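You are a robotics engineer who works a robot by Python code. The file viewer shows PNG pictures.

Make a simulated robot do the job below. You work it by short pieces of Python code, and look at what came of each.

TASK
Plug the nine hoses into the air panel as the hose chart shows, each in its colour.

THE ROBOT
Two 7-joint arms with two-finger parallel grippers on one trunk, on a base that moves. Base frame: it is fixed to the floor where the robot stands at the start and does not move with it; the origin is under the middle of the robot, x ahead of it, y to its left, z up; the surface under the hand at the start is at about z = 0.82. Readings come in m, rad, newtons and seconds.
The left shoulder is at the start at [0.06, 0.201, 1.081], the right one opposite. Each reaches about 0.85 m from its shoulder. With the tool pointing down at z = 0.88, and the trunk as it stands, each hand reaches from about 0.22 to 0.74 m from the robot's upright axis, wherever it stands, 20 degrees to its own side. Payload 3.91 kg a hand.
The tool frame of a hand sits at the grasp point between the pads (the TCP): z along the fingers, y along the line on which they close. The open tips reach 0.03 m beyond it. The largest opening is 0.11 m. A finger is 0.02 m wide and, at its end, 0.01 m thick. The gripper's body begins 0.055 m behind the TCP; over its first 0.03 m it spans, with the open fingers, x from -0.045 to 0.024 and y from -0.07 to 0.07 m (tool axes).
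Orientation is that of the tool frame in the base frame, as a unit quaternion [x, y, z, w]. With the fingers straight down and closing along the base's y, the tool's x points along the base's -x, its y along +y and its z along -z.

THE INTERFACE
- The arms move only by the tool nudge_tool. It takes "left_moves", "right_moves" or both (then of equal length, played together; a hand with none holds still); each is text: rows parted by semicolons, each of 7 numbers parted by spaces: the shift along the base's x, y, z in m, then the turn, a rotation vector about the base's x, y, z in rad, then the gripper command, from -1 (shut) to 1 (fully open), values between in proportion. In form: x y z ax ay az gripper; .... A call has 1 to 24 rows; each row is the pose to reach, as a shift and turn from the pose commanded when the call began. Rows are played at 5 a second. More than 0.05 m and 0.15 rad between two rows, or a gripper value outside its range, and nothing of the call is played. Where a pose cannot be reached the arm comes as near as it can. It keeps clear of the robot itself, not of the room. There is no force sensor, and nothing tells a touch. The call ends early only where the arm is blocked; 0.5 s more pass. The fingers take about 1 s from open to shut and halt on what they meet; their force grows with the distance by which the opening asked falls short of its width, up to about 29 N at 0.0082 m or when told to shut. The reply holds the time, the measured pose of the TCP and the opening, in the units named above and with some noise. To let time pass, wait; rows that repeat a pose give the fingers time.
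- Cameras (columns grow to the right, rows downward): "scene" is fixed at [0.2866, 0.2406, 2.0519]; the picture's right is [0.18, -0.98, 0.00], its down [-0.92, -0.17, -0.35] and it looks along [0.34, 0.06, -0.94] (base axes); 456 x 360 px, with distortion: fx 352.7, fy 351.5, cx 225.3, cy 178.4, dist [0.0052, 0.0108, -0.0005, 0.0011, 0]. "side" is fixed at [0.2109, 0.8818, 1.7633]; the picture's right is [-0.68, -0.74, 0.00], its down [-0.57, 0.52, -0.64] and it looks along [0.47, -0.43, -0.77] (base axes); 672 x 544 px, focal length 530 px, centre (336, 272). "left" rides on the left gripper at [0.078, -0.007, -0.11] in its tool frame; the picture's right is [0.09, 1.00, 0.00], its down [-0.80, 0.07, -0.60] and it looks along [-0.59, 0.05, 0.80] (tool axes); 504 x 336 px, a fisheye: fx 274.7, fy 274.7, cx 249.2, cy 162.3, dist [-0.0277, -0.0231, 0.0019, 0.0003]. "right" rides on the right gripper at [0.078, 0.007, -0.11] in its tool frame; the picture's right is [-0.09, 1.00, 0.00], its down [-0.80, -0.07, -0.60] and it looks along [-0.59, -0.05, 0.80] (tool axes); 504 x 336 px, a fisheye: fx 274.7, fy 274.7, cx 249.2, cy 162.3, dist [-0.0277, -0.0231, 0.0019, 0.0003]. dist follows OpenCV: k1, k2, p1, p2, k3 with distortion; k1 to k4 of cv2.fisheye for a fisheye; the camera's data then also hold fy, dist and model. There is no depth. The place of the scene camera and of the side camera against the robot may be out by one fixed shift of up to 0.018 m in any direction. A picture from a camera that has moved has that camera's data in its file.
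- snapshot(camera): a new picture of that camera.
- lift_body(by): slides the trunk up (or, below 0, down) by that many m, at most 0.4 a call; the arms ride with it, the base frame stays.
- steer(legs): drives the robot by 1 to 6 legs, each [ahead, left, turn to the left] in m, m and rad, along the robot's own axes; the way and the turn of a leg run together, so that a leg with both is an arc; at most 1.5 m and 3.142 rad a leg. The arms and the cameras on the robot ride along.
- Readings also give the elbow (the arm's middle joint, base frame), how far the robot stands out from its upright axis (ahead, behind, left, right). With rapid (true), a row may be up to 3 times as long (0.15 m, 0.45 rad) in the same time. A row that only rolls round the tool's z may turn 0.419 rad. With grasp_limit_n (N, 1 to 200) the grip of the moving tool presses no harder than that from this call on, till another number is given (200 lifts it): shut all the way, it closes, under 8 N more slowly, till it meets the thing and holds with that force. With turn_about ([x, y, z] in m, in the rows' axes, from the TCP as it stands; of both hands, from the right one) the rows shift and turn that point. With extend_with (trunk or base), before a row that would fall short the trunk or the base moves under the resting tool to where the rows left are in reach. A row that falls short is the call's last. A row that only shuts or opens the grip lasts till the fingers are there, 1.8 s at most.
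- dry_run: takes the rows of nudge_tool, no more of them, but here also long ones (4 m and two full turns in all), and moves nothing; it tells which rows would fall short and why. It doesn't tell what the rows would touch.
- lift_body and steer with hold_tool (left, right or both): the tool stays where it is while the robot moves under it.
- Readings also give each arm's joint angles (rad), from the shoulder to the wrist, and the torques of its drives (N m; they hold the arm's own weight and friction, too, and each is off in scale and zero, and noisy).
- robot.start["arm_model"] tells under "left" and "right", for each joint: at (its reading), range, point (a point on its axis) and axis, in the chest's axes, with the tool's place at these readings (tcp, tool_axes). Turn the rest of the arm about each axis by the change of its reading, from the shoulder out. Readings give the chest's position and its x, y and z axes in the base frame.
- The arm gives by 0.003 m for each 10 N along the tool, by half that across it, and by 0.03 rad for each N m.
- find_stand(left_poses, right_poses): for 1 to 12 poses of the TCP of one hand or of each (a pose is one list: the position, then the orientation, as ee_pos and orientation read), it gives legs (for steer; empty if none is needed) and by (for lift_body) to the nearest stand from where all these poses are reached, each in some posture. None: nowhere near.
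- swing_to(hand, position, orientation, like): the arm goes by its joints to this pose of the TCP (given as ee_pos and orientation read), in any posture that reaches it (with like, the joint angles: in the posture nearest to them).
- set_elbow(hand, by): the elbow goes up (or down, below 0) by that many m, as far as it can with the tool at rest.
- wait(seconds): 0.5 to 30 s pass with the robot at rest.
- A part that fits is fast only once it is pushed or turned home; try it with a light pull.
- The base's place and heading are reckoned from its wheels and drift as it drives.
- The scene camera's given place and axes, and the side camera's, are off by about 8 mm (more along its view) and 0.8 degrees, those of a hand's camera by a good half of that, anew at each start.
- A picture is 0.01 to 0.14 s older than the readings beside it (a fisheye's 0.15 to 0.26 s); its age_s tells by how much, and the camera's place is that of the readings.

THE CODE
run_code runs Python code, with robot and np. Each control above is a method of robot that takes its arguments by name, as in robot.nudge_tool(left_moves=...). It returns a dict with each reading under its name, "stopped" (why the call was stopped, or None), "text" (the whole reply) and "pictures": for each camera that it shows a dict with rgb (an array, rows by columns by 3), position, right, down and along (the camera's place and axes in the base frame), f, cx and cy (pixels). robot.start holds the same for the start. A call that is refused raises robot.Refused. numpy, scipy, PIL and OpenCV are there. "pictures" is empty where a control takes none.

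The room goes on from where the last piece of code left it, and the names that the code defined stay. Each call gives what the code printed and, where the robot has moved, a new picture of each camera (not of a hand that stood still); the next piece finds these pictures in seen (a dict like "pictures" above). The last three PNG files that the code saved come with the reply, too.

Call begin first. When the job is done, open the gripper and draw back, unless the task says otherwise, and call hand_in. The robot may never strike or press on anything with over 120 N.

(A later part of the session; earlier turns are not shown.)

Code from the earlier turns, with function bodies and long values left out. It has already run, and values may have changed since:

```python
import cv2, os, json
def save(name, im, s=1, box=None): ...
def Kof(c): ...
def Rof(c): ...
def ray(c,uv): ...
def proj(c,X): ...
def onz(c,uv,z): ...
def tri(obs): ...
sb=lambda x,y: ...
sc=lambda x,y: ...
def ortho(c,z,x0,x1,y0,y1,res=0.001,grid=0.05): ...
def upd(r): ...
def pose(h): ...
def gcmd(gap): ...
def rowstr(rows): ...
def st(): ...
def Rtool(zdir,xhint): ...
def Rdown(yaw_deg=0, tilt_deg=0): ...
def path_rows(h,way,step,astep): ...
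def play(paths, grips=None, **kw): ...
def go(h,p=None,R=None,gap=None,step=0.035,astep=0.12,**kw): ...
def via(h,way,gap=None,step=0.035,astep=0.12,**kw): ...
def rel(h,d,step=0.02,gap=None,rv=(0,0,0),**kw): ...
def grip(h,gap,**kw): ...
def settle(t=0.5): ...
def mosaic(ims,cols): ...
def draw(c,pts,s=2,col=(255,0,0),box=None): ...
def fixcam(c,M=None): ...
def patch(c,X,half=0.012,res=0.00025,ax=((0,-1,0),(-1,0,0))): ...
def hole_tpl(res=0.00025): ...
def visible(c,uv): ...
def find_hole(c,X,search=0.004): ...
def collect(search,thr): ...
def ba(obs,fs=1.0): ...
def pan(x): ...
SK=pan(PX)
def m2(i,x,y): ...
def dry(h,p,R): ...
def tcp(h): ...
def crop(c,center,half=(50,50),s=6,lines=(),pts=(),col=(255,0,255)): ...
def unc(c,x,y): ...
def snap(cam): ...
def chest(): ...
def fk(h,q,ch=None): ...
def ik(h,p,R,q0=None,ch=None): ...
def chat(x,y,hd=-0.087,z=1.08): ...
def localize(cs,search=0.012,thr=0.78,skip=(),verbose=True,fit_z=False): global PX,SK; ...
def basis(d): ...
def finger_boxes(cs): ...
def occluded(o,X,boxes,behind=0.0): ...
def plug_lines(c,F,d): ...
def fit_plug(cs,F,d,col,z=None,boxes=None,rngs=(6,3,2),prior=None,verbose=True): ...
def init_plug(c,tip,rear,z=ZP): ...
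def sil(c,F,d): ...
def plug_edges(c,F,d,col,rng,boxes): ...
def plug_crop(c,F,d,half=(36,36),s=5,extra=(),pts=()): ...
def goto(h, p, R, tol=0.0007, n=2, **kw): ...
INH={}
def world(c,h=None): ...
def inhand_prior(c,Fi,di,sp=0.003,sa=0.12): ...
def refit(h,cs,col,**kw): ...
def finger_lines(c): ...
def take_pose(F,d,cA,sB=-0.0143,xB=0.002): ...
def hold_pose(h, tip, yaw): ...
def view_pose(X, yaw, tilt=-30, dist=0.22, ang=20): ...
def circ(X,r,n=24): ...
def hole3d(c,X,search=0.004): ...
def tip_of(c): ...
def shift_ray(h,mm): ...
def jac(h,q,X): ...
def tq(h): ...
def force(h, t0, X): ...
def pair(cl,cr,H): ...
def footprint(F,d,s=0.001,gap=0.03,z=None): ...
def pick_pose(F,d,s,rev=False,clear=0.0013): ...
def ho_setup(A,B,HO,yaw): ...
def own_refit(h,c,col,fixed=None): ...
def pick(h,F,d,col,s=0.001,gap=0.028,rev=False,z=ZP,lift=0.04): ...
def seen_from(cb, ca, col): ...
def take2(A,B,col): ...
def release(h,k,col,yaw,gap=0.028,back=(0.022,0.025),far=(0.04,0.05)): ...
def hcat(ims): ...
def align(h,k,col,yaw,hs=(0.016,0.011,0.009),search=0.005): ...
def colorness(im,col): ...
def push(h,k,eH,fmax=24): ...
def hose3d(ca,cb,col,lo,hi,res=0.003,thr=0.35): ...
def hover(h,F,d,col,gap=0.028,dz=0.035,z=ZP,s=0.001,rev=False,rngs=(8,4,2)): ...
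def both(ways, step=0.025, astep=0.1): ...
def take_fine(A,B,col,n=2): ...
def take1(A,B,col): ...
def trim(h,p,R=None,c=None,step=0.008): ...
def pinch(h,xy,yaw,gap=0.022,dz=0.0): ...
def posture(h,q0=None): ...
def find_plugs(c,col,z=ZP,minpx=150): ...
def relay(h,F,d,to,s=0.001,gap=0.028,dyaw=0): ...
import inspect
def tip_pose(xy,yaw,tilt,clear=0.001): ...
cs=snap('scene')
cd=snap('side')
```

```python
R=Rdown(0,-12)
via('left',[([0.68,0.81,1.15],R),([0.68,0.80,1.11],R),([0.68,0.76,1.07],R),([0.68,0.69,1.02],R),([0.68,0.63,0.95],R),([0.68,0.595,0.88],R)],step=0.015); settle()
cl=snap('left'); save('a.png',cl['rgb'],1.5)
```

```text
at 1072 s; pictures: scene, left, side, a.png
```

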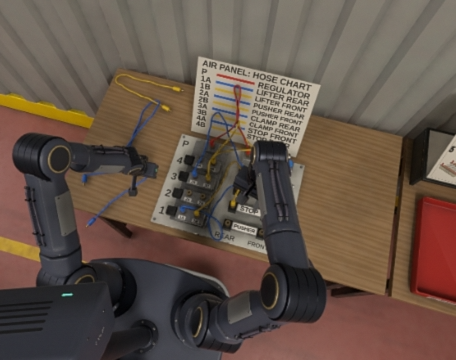

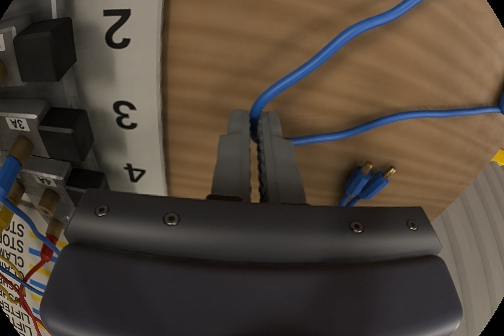

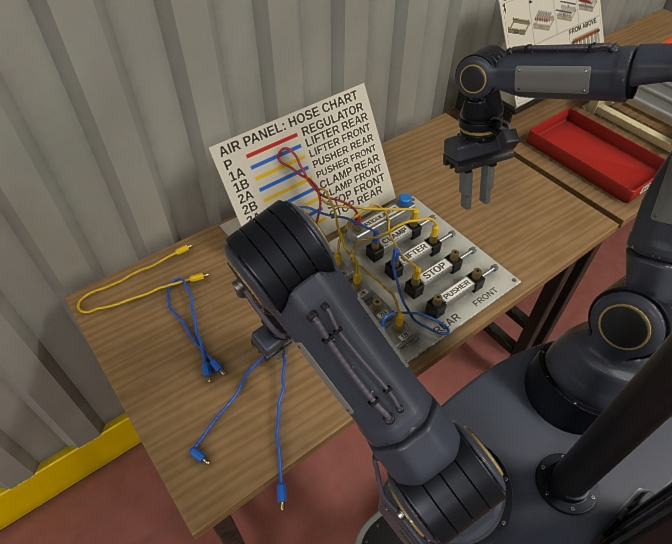

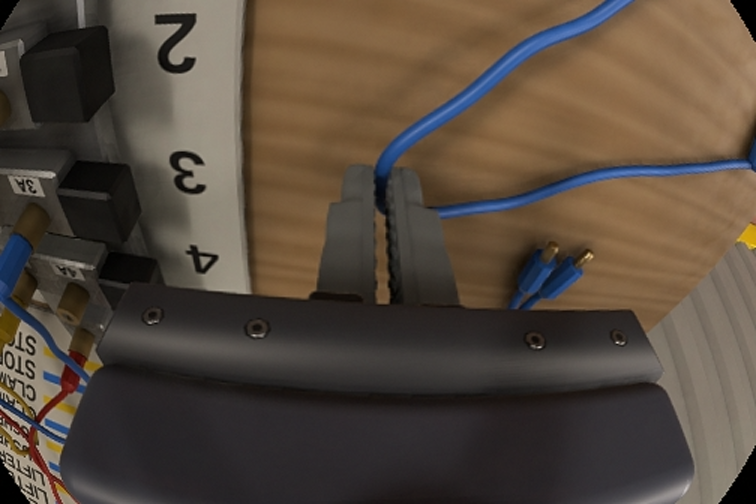

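```python
via('left',[([0.72,0.595,0.91],R),([0.775,0.585,0.90],R),([0.775,0.585,0.87],R)],step=0.012); settle()
cd=snap('side'); save('a.png',ortho(cd,0.828,0.45,1.15,0.48,0.92,0.001))
```

```text
at 1075 s; pictures: scene, left, side, a.png
```

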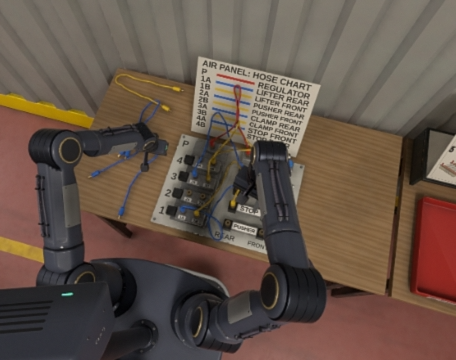

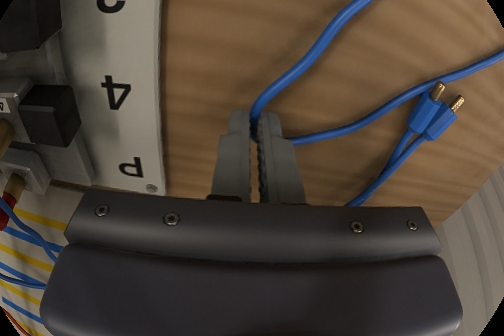

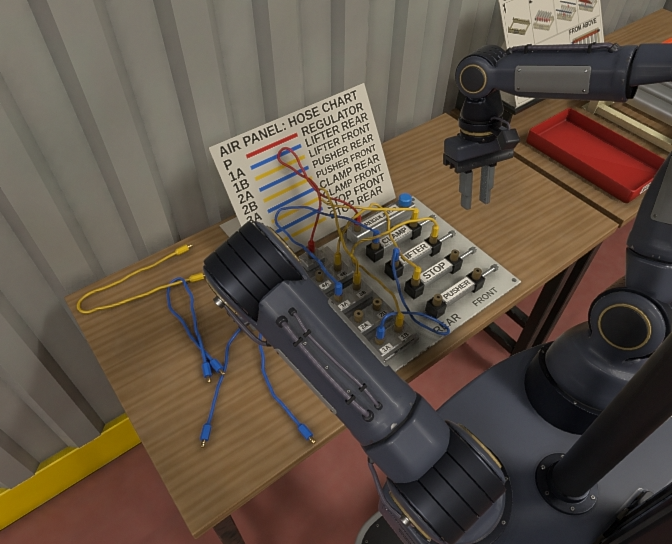

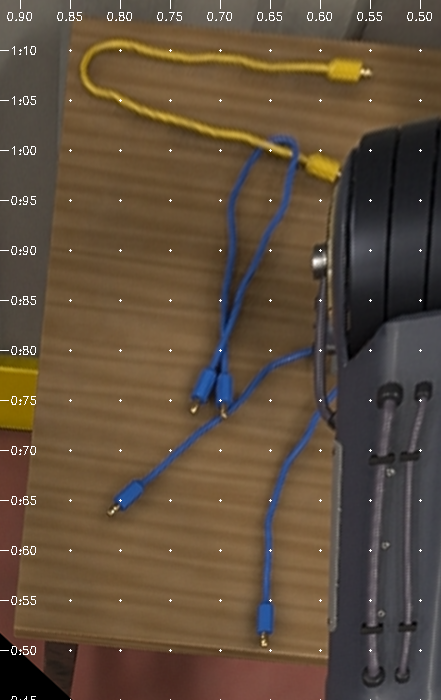

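```python
p,R=tip_pose((0.792,0.582),0,-12,clear=0.004)
go('left',p,R,step=0.008); grip('left',0.024); rel('left',[-0.005,0,0.05],step=0.012)
go('left',[0.62,0.72,0.97],Rdown(-20,0),gap=0.06); settle()
cl=snap('left'); P=find_plugs(cl,'b')
cd=snap('side'); save('a.png',ortho(cl,0.828,0.45,0.9,0.48,0.92,0.0007))
```

```text
blob [0.7706 0.7235 0.8288] [0.16 0.99 0.  ] 1413 hose 1.00/0.97
blob [0.6483 0.8054 0.8288] [-0.69  0.72  0.  ] 538 hose 0.93/0.00
blob [0.5419 0.6757 0.8288] [-0.95  0.32 -0.  ] 431 hose 1.00/0.00
at 1082 s; pictures: scene, left, side, a.png
```

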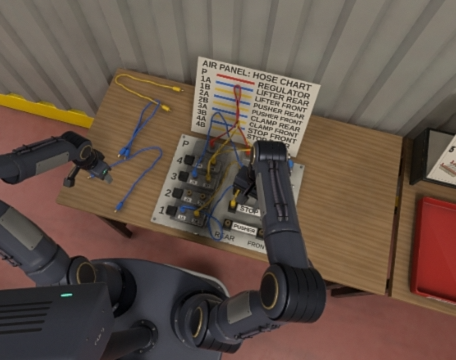

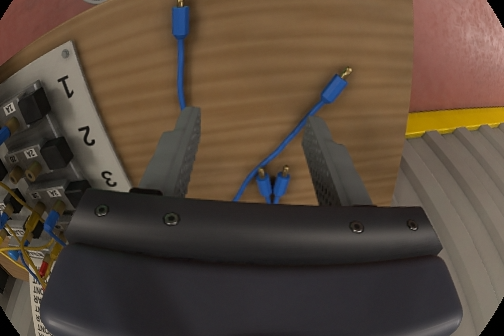

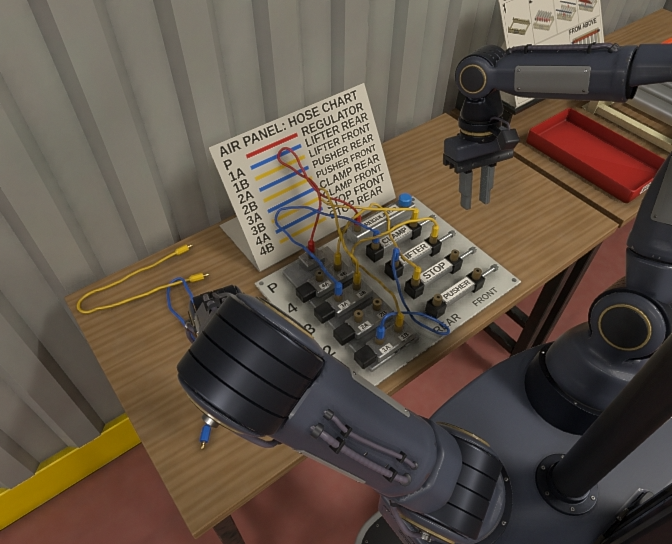

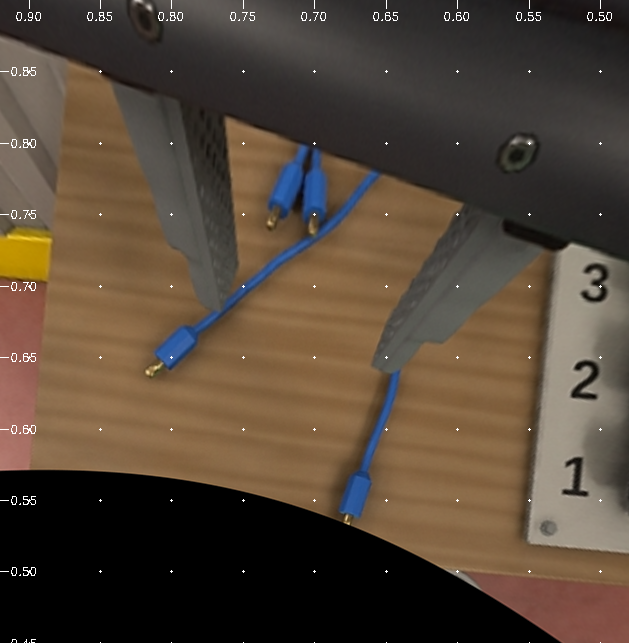

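```python
F,d=P[2]
F,d,i0=hover('left',F,d,'b')
i1=pick('left',F,d,'b')
save('a.png',i0); save('b.png',i1)
```

```text
plug F [0.5405 0.677  0.8288] d [-0.944  0.329  0.   ] edges [34] rms 0.23 bias 0.44
plug F [0.5388 0.6766 0.8288] d [-0.946  0.326 -0.   ] edges [33] rms 0.58 bias -0.42
err mm [ 1.4 -0.8  0.2] force [-0.4 -0.   1.2]
own refit mm [1.76 0.35 0.  ]
gap 0.0145 in hand [0.0008 0.0004 0.0223]
at 1089 s; pictures: scene, left, side, a.png, b.png
```

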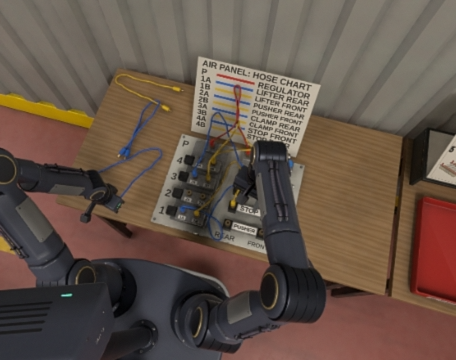

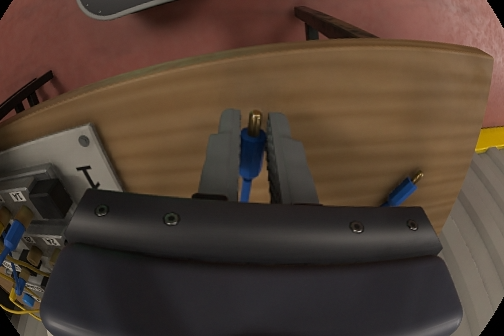

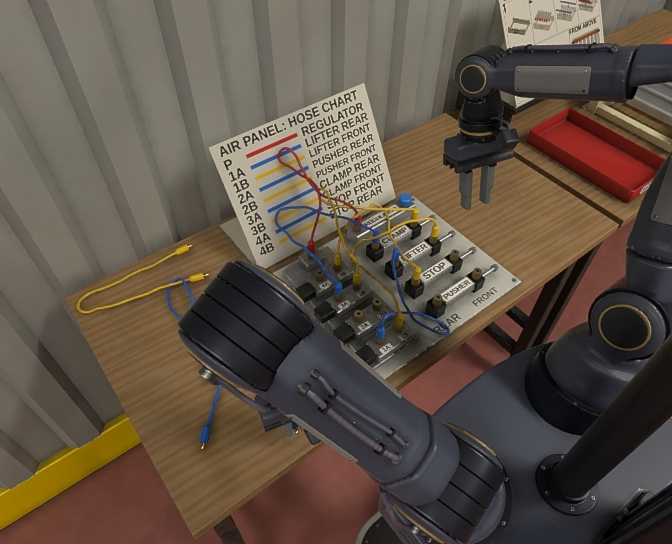

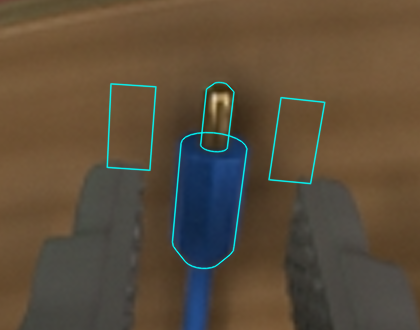

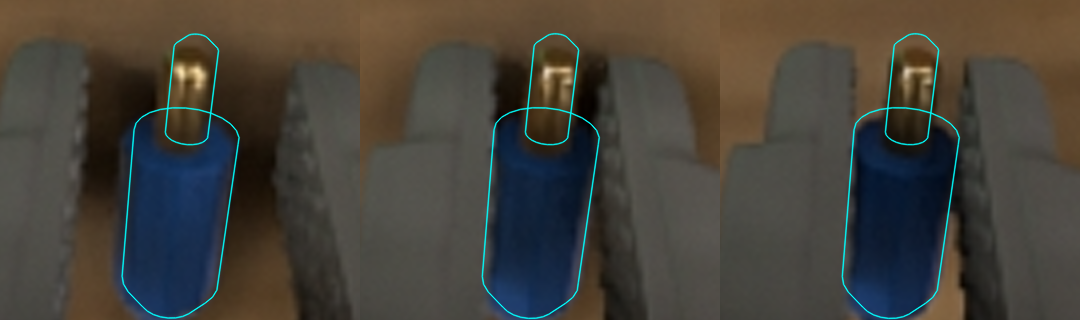

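```python
INH['left']=(np.array([-0.0008,0.0002,0.0223]),np.array([1.,0,0]))
via('left',[([0.57,0.67,0.97],Rdown(-35)),([0.62,0.66,1.08],Rdown(-75))],step=0.02)
HO=np.array([0.63,0.68,1.08])
im=ho_setup('left','right',HO,-95)
save('a.png',im); st()
```

```text
left [0.6292 0.6834 1.104 ] z [-0.    -0.003 -1.   ] x [ 0.083  0.997 -0.003] gap 0.0145 q [ 0.44  0.23  0.51  1.79 -0.49  1.22 -1.3 ]
right [0.6183 0.5523 1.1138] z [ 0.082  0.947 -0.309] x [0.022 0.309 0.951] gap 0.0317 q [-0.06  0.74  0.47  1.86  1.19  0.56  0.89]
t 1096.9 base [0.1937, 0.4528, -0.095] chest [0.1934, 0.4532, 1.1193]
at 1097 s; pictures: scene, right, left, side, a.png
```

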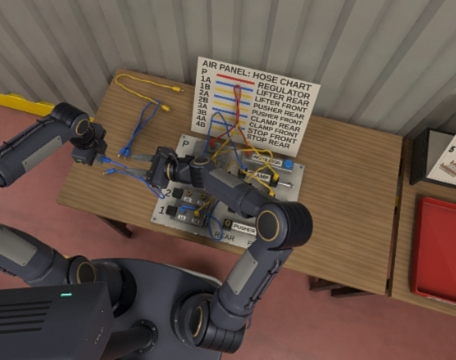

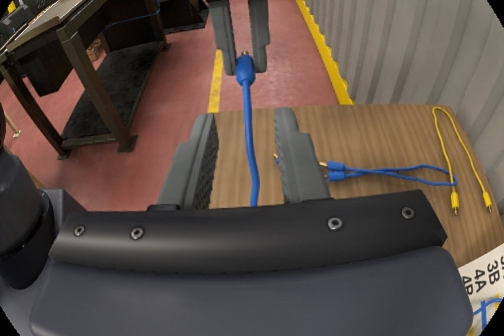

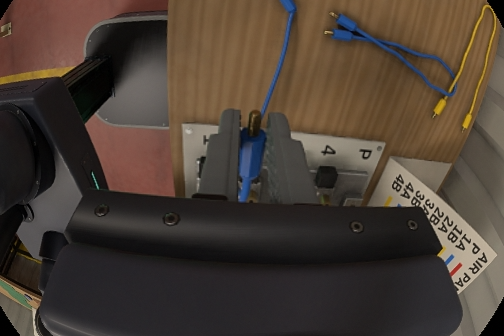

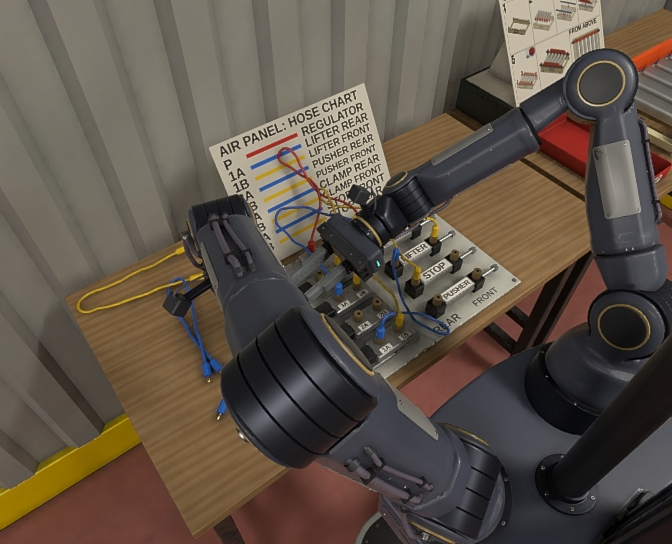

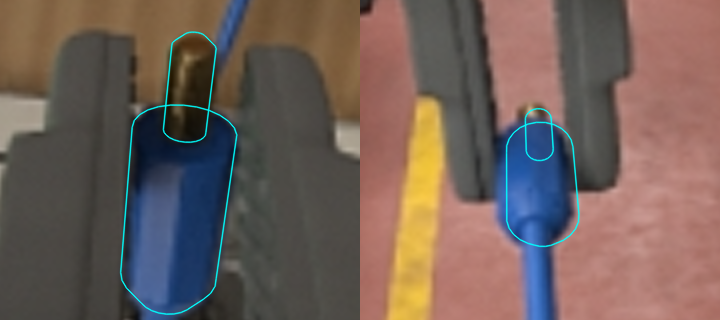

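```python
im=take1('left','right','b'); save('a.png',im)
```

```text
seen shift mm [-0.  -1.8 -0.4]
B off mm [ 1.8 -1.7  5.4]
seen shift mm [ 0.  -0.7 -1. ]
B off mm [-0.4  0.4  1.1]
in B [ 6.2753  0.     42.8673]
at 1102 s; pictures: scene, right, side, a.png
```

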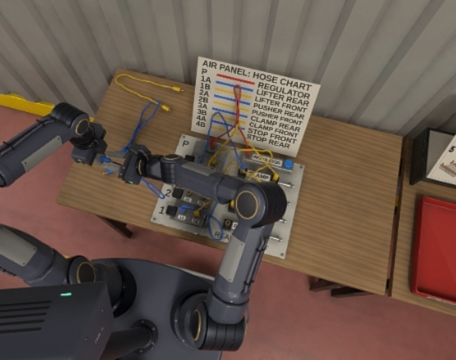

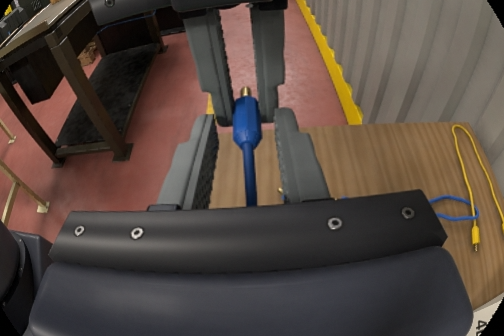

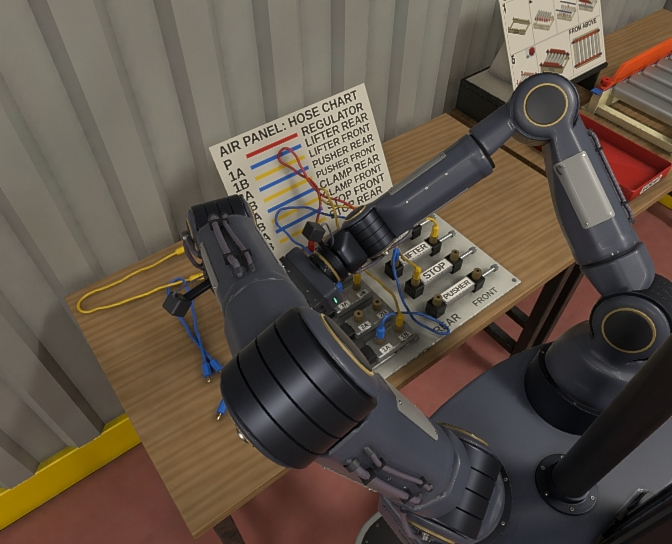

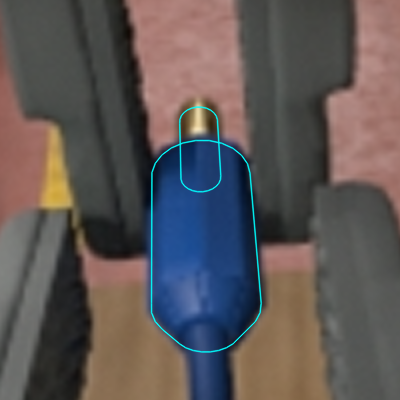

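```python
im=take2('left','right','b'); save('a.png',im)
go('left',[0.63,0.80,1.10],Rdown(-70),gap=0.06)
via('right',[hold_pose('right',[0.62,0.55,1.03],-60),hold_pose('right',[0.60,0.47,1.0],0)],step=0.02)
go('left',[0.65,0.75,1.0],Rdown(-50)); settle()
cl=snap('left'); P=find_plugs(cl,'b'); st()
```

```text
gap 0.0147
own refit mm [-0.18 -0.75 -0.13]
(array([ 0.0061, -0.0008,  0.0427]), array([0.3074, 0.    , 0.9516]))
blob [0.764  0.6921 0.8288] [-0.32 -0.95  0.  ] 1053 hose 1.00/0.74
blob [0.692  0.663  0.8288] [-0.23  0.97  0.  ] 382 hose 1.00/0.00
left [0.6497 0.7504 0.9973] z [-0.001  0.003 -1.   ] x [-0.644  0.765  0.003] gap 0.0596 q [ 0.51  0.41  0.31  1.82 -0.59  0.94 -0.64]
right [0.591  0.4715 1.0585] z [ 0.302 -0.002 -0.953] x [-0.953 -0.    -0.302] gap 0.0147 q [-1.03  0.62 -0.3   1.84 -0.4   0.74  0.94]
t 1115.9 base [0.1937, 0.4528, -0.095] chest [0.1929, 0.4533, 1.1191]
at 1116 s; pictures: scene, right, left, side, a.png
```

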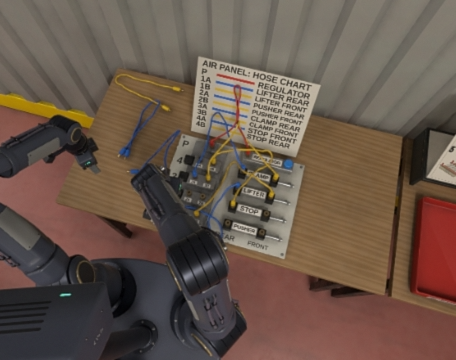

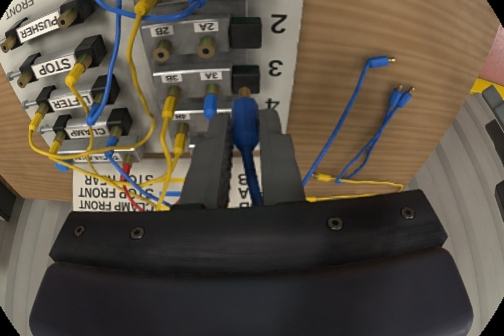

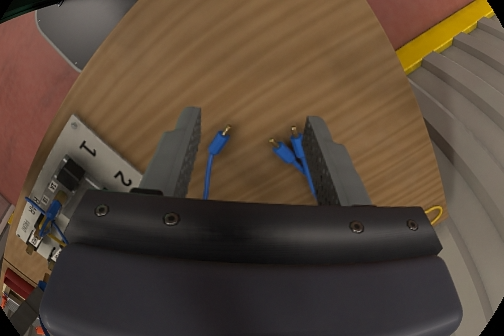

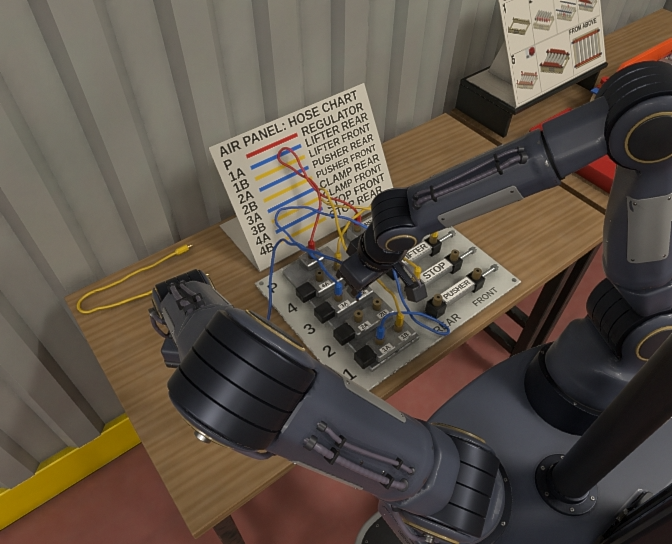

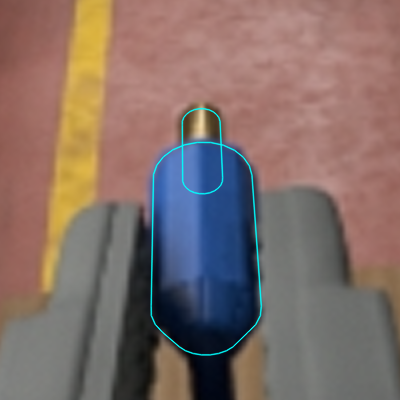

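```python
F,d=P[1]
F,d,i0=hover('left',F,d,'b')
save('a.png',i0)
```

```text
plug F [0.6918 0.6678 0.8288] d [-0.221  0.975 -0.001] edges [38] rms 0.17 bias 0.08
at 1118 s; pictures: scene, left, side, a.png
```

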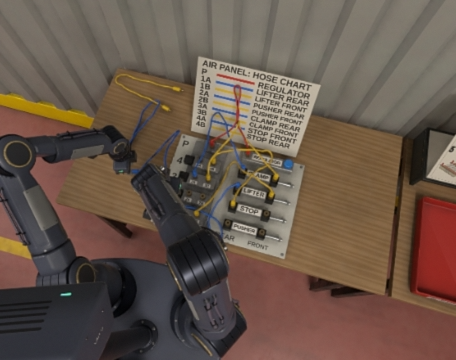

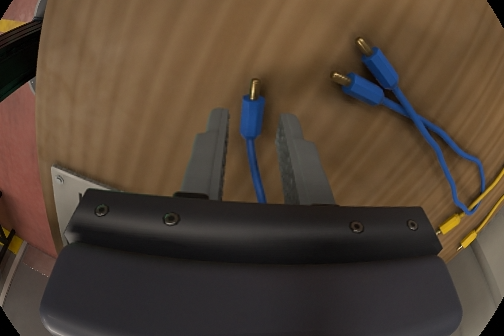

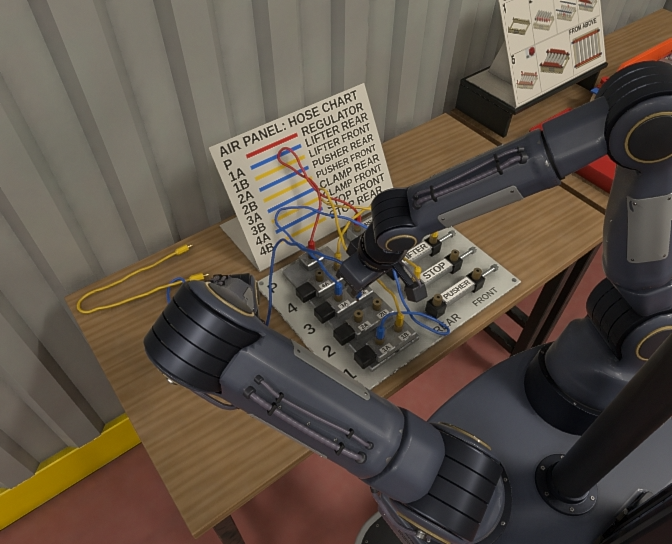

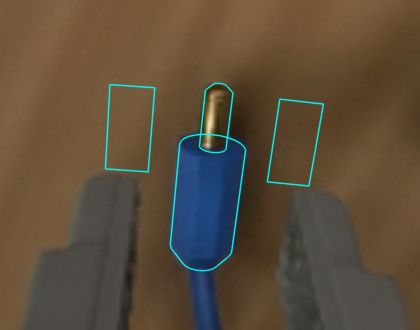

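```python
i1=pick('left',F,d,'b'); save('b.png',i1)
both([{'left':([0.66,0.72,1.05],Rdown(-85)),'right':hold_pose('right',[0.58,0.43,1.08],0)},
      {'left':([0.63,0.72,1.16],Rdown(-95)),'right':hold_pose('right',[0.57,0.37,1.10],0)}])
settle(); st()
```

```text
plug F [0.691  0.6682 0.8288] d [-0.222  0.975 -0.   ] edges [34] rms 0.11 bias -0.01
err mm [-0.9 -0.6  0.2] force [-0.2 -0.1  0. ]
own refit mm [0.21 0.28 0.  ]
gap 0.0136 in hand [-0.0008  0.0003  0.0226]
left [0.6305 0.7204 1.1582] z [ 0.003  0.003 -1.   ] x [0.083 0.997 0.003] gap 0.0136 q [ 0.52  0.15  0.55  1.66 -0.44  1.38 -1.45]
right [0.5604 0.3718 1.1571] z [ 0.304  0.004 -0.953] x [-0.953  0.003 -0.304] gap 0.0147 q [-1.01  0.21 -0.33  1.92 -0.44  1.01  0.77]
t 1127.7 base [0.1937, 0.4528, -0.095] chest [0.1933, 0.4531, 1.1188]
at 1128 s; pictures: scene, right, left, side, b.png
```

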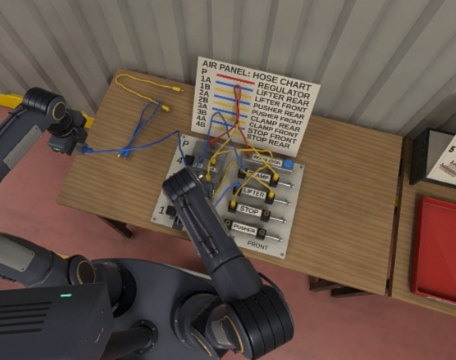

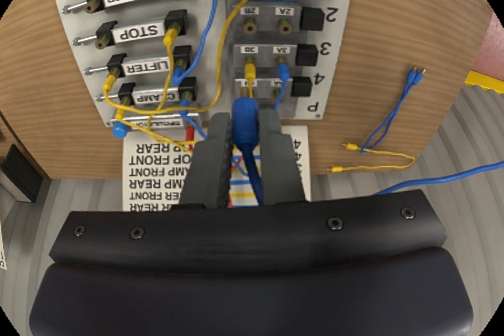

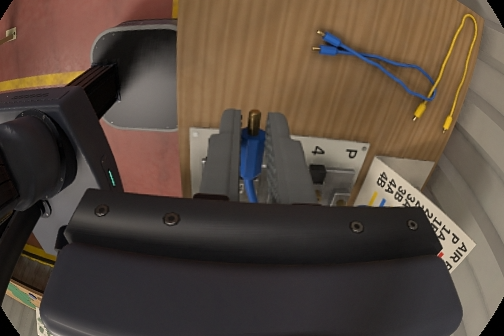

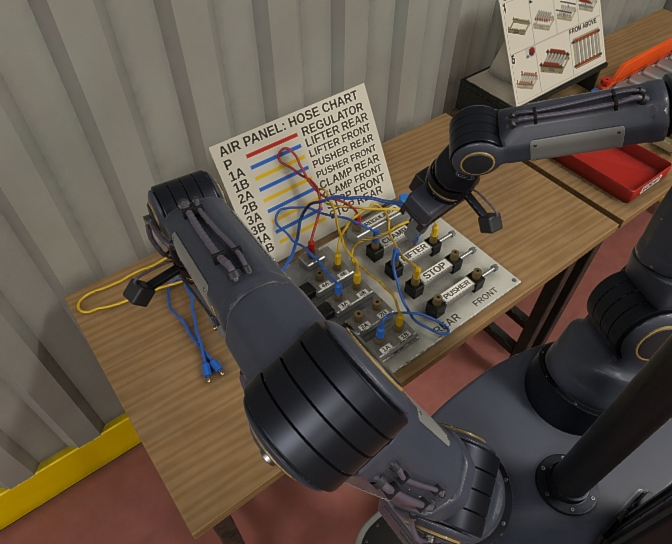

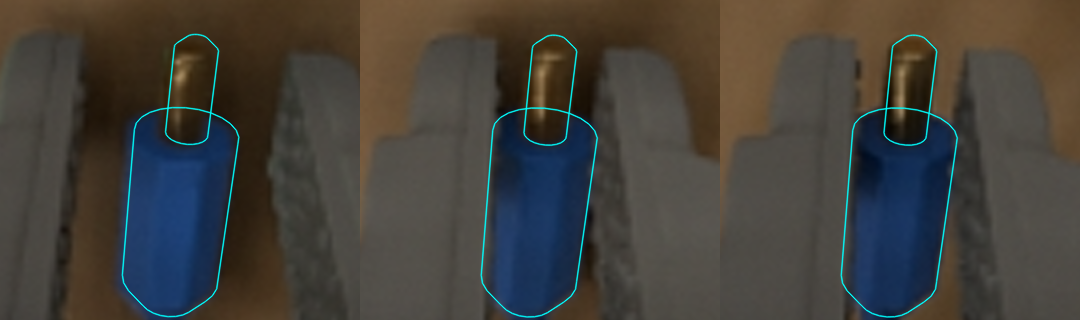

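```python
k='SF'
both([{'left':([0.60,0.51,1.16],Rdown(-95)),'right':hold_pose('right',[0.585,0.15,1.08],-5)},
      {'left':([0.60,0.49,1.12],Rdown(-95)),'right':hold_pose('right',SK[k]+[-0.005,0,0.05],-5)}])
eH,i0=align('right',k,'b',-5); save('a.png',i0); print(eH); st()
```

```text
own refit mm [0.65 0.21 0.31]
hole off [ 0.3 -0.5  0. ] score 0.85 rel [  1.4  -0.6 -14.6] lean [ 0.003  0.001 -1.   ]
hole off [1.4 0.8 0. ] score 0.85 rel [  0.5  -0.1 -14.5] lean [ 0.002  0.001 -1.   ]
hole off [0.1 0.2 0. ] score 0.83 rel [  0.3  -0.1 -13.2] lean [ 0.002  0.002 -1.   ]
(array([-0.0004,  0.0002, -0.0083]), array([0.6073, 0.1487, 0.8829]))
left [0.6001 0.4879 1.1181] z [ 0.  0. -1.] x [0.085 0.996 0.   ] gap 0.0136 q [ 0.03  0.46  0.7   1.75 -0.59  1.32 -0.67]
right [0.5994 0.1499 0.9499] z [ 0.307 -0.028 -0.951] x [-0.947  0.087 -0.308] gap 0.0147 q [-0.29  0.49 -0.54  2.13 -0.16  0.21 -0.06]
t 1137.6 base [0.1937, 0.4528, -0.095] chest [0.1934, 0.4525, 1.1203]
at 1138 s; pictures: scene, right, left, side, a.png
```

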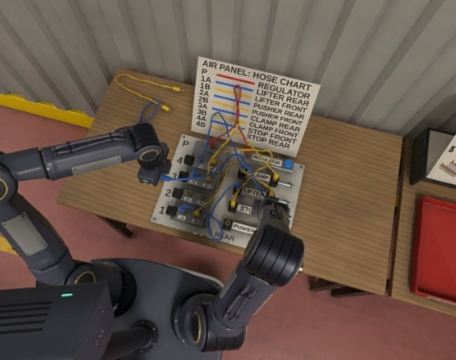

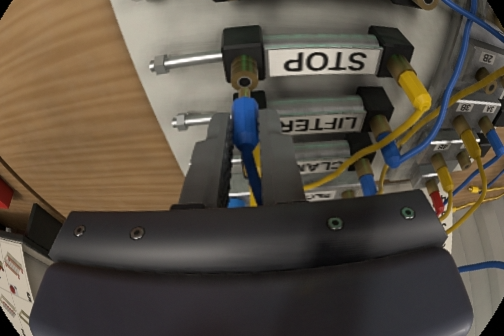

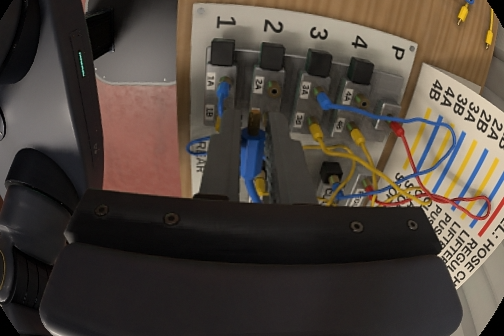

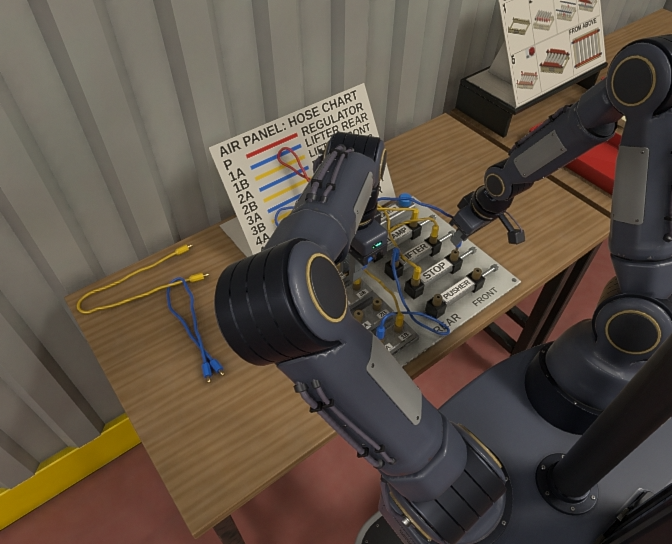

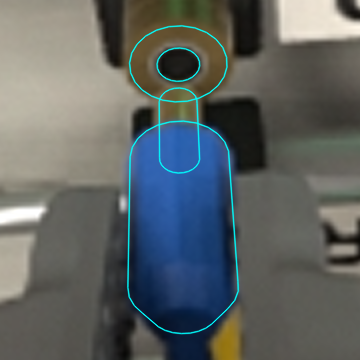

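```python
ok,i1=push('right',k,eH); save('a.png',i1)
if ok:
    r=release('right',k,'b',-5); save('b.png',r)
    rel('right',[0,0,0.06]); go('right',[0.56,0.22,1.14],Rdown(-20,10)); posture('right'); settle()
st()
```

```text
-4:-2.3/-5N -8:-4.8/-5N -14:-9.6/-11N -17:-12.3/-15N -20:-14.9/-13N -23:-15.2/-23N -26:-16.2/-31N lateral [ 3.6 -0.5]
eased [-2.9  1.5 -1.5] seat depth -15.7 OK
posture right [-0.093, 0.244, 0.124, 1.719, -0.284, 1.424, 0.578]
left [0.5999 0.4897 1.1197] z [ 0.  0. -1.] x [0.085 0.996 0.   ] gap 0.0136 q [ 0.03  0.46  0.7   1.75 -0.59  1.32 -0.67]
right [0.5604 0.2205 1.1385] z [-0.165  0.063 -0.984] x [-0.926  0.335  0.177] gap 0.0287 q [-0.09  0.24  0.12  1.72 -0.28  1.42  0.58]
t 1152.7 base [0.1937, 0.4528, -0.095] chest [0.1939, 0.4517, 1.1197]
at 1153 s; pictures: scene, right, side, a.png, b.png
```

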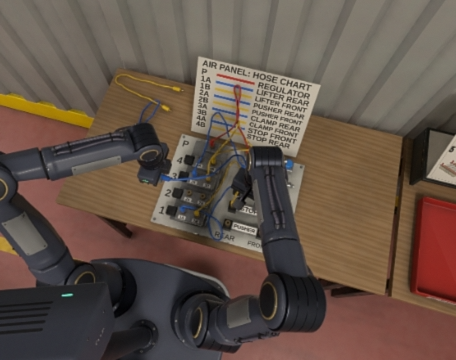

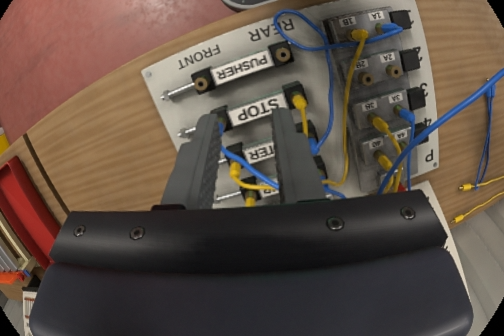

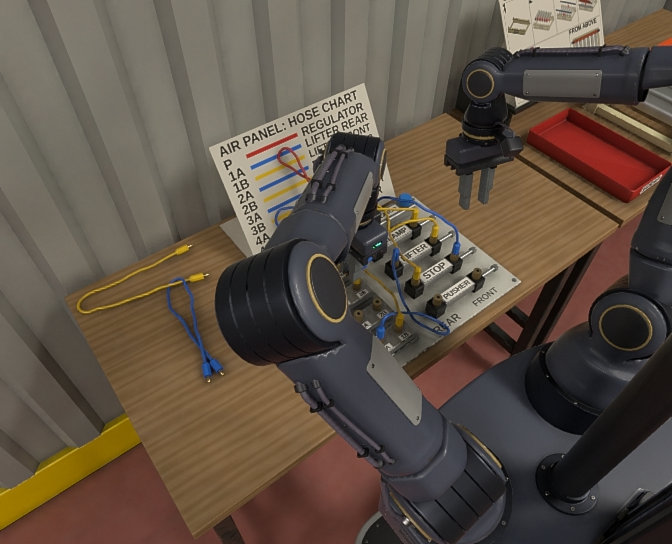

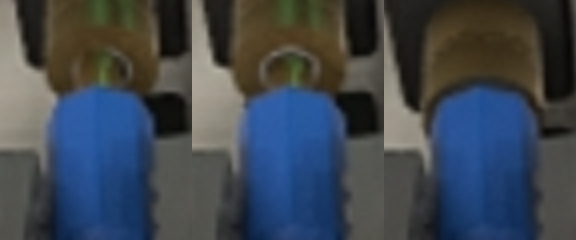

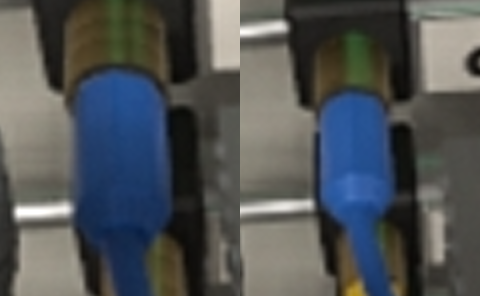

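```python
HO=np.array([0.60,0.50,1.11])
im=ho_setup('left','right',HO,-95); save('b.png',im)
im=take1('left','right','b'); save('a.png',im)
```

```text
seen shift mm [-0.  -2.8  2.1]
B off mm [-0.8 -2.2  4.5]
seen shift mm [-0.  -1.9  3.6]
B off mm [-0.8 -0.1  1.5]
seen shift mm [-0.  -1.5  3. ]
B off mm [-0.3  0.1  0.5]
in B [ 6.4267  0.     42.5707]
at 1163 s; pictures: scene, right, left, side, b.png, a.png
```

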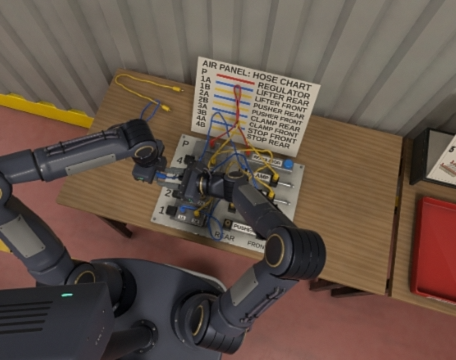

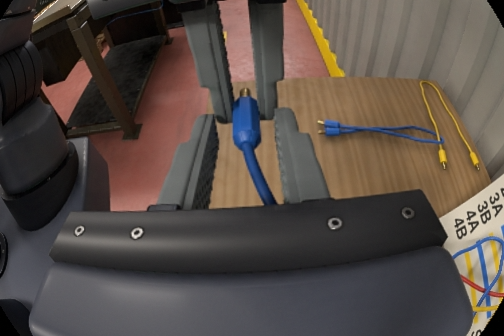

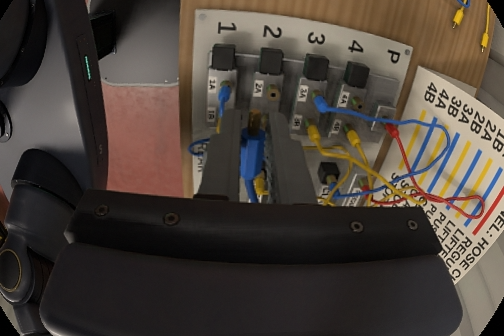

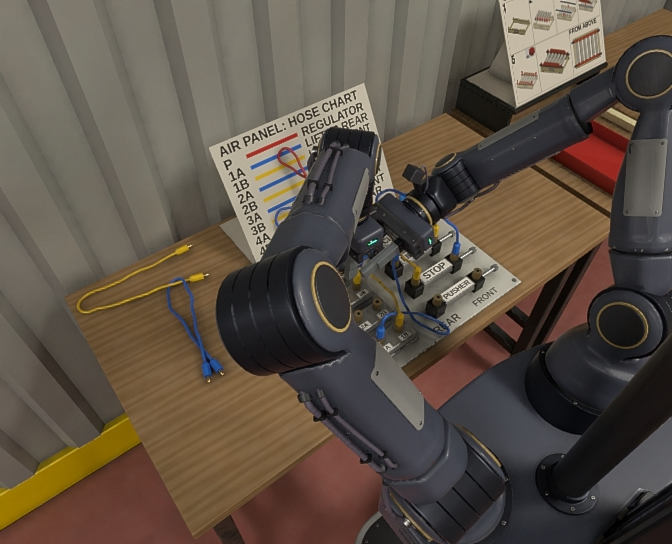

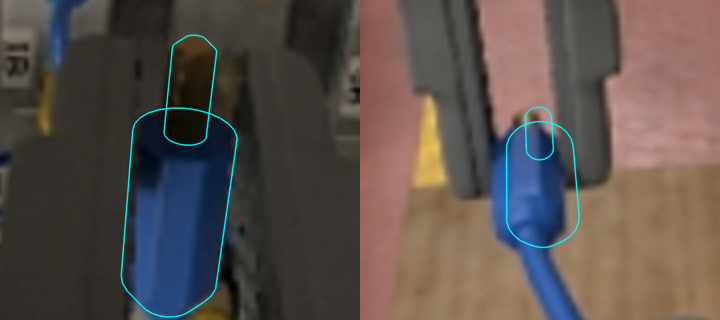

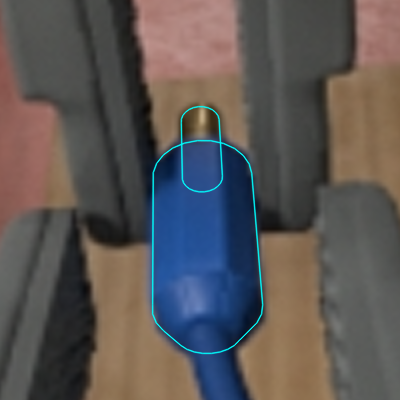

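```python
im=take2('left','right','b'); save('a.png',im)
go('left',[0.56,0.80,1.15],Rdown(-50)); posture('left')
k='4A'
p,R=hold_pose('right',SK[k]+[-0.01,0.045,0.10],-80)
dry('right',p,R); print(ik('right',*hold_pose('right',SK[k]+[0,0,-0.02],-80)))
via('right',[hold_pose('right',[0.66,0.47,1.06],-85),(p,R)],step=0.02); settle()
st()
```

```text
gap 0.0138
own refit mm [-0.32 -1.06 -0.2 ]
(array([ 0.0061, -0.0011,  0.0424]), array([0.3127, 0.    , 0.9499]))
every row is in reach
(array([-0.8174,  1.4259, -0.794 ,  0.9623,  0.2021,  1.146 ,  1.7144]), np.float64(9.234833389017212e-06), np.float64(7.823543344486537e-05))
left [0.5593 0.7996 1.1475] z [ 0.001  0.006 -1.   ] x [-0.644  0.765  0.004] gap 0.0696 q [ 0.64 -0.07  0.32  1.82 -0.33  1.28 -1.02]
right [0.7575 0.4671 1.0408] z [ 0.055 -0.307 -0.95 ] x [-0.164  0.936 -0.311] gap 0.0138 q [-0.76  1.21 -0.37  0.82 -0.25  1.44  1.93]
t 1176.2 base [0.1937, 0.4528, -0.095] chest [0.1938, 0.4554, 1.1196]
at 1176 s; pictures: scene, right, left, side, a.png
```

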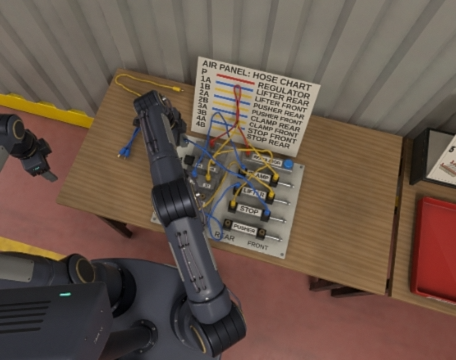

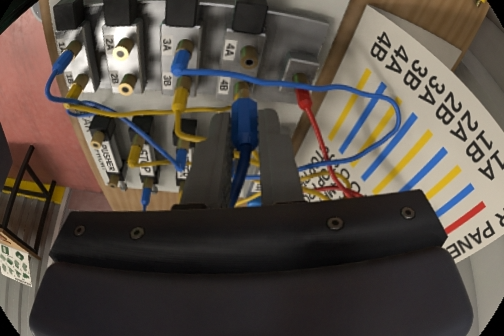

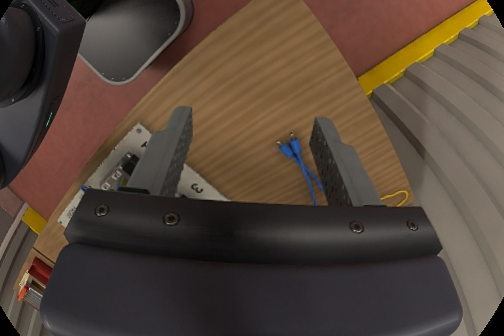

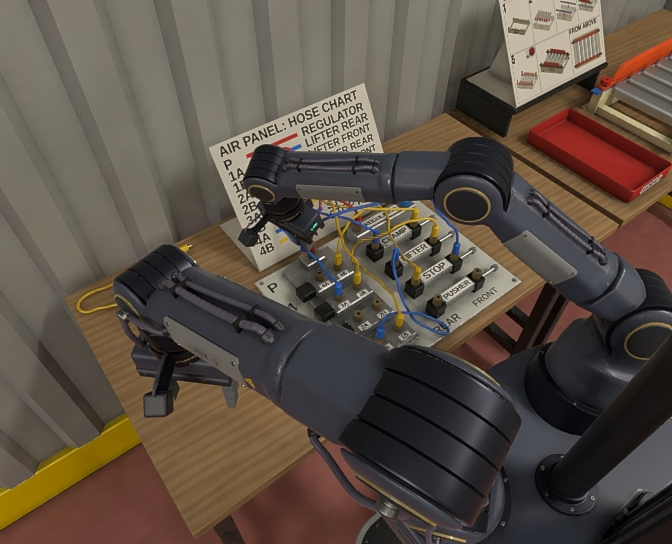

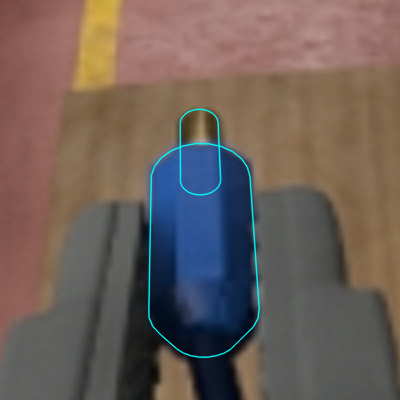

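```python
yaw=-85
go('right',*hold_pose('right',SK[k]+[0.003,0.040,0.06],yaw),step=0.015)
go('right',*hold_pose('right',SK[k]+[0.003,0.036,0.018],yaw),step=0.012); settle()
c=snap('right'); save('b.png',c['rgb'],1.5)
go('right',*hold_pose('right',SK[k]+[0,0.002,0.016],yaw),step=0.008); settle()
c=snap('right'); save('a.png',plug_crop(c,*world(c),(70,70),4,[circ(SK[k],0.008)]))
```

```text
at 1181 s; pictures: scene, right, side, b.png, a.png
```

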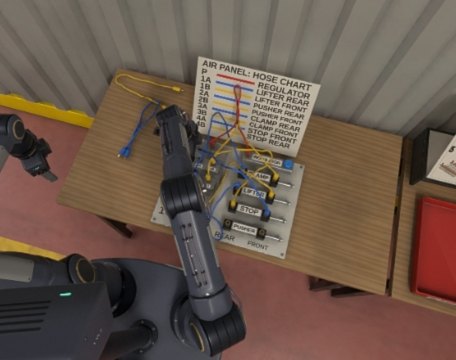

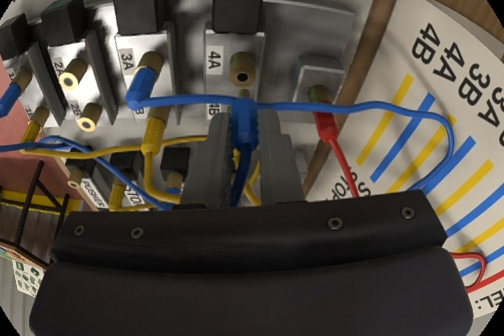

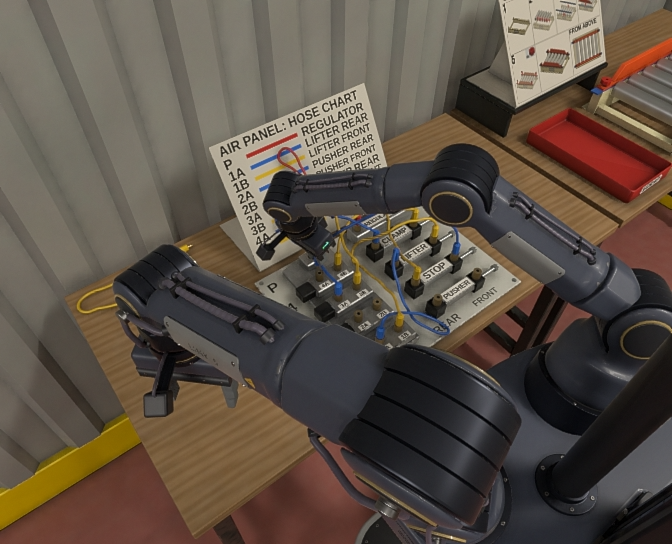

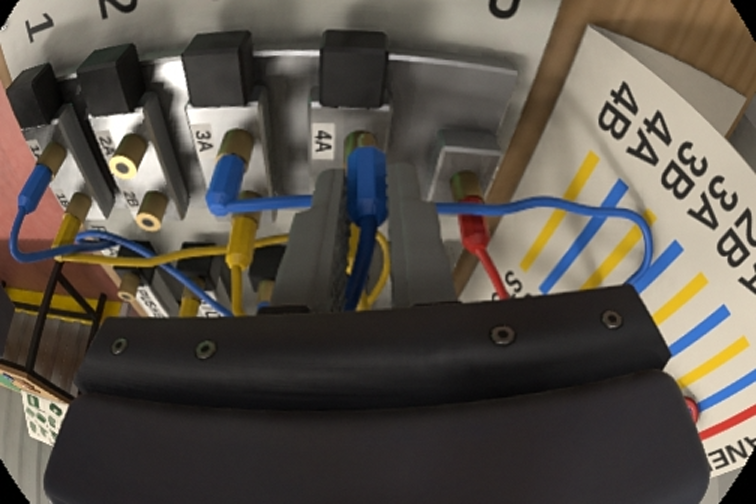

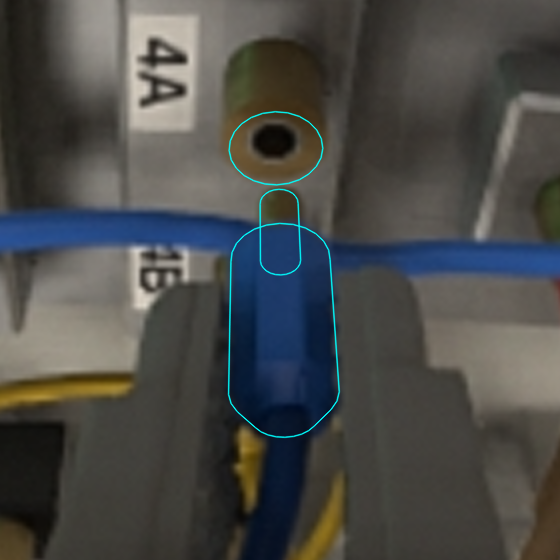

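```python
keep=INH['right']
eH,i0=align('right',k,'b',yaw); save('a.png',i0); print(eH, keep[0],INH['right'][0])
```

```text
own refit mm [ 0.87 -0.25  0.38]
hole off [-0.4  0.5  0. ] score 0.81 rel [  1.3   0.7 -15.3] lean [ 0.002 -0.001 -1.   ]
hole off [0.8 0.2 0. ] score 0.80 rel [  1.2   0.1 -15.9] lean [ 0.002 -0.001 -1.   ]
hole off [0.1 1.5 0. ] score 0.79 rel [  0.6   1.1 -15.5] lean [-0. -0. -1.]
(array([-0.0003,  0.0003, -0.009 ]), array([0.7689, 0.4151, 0.8829])) [ 0.0061 -0.0011  0.0424] [ 0.007  -0.0013  0.0427]
at 1184 s; pictures: scene, right, side, a.png
```

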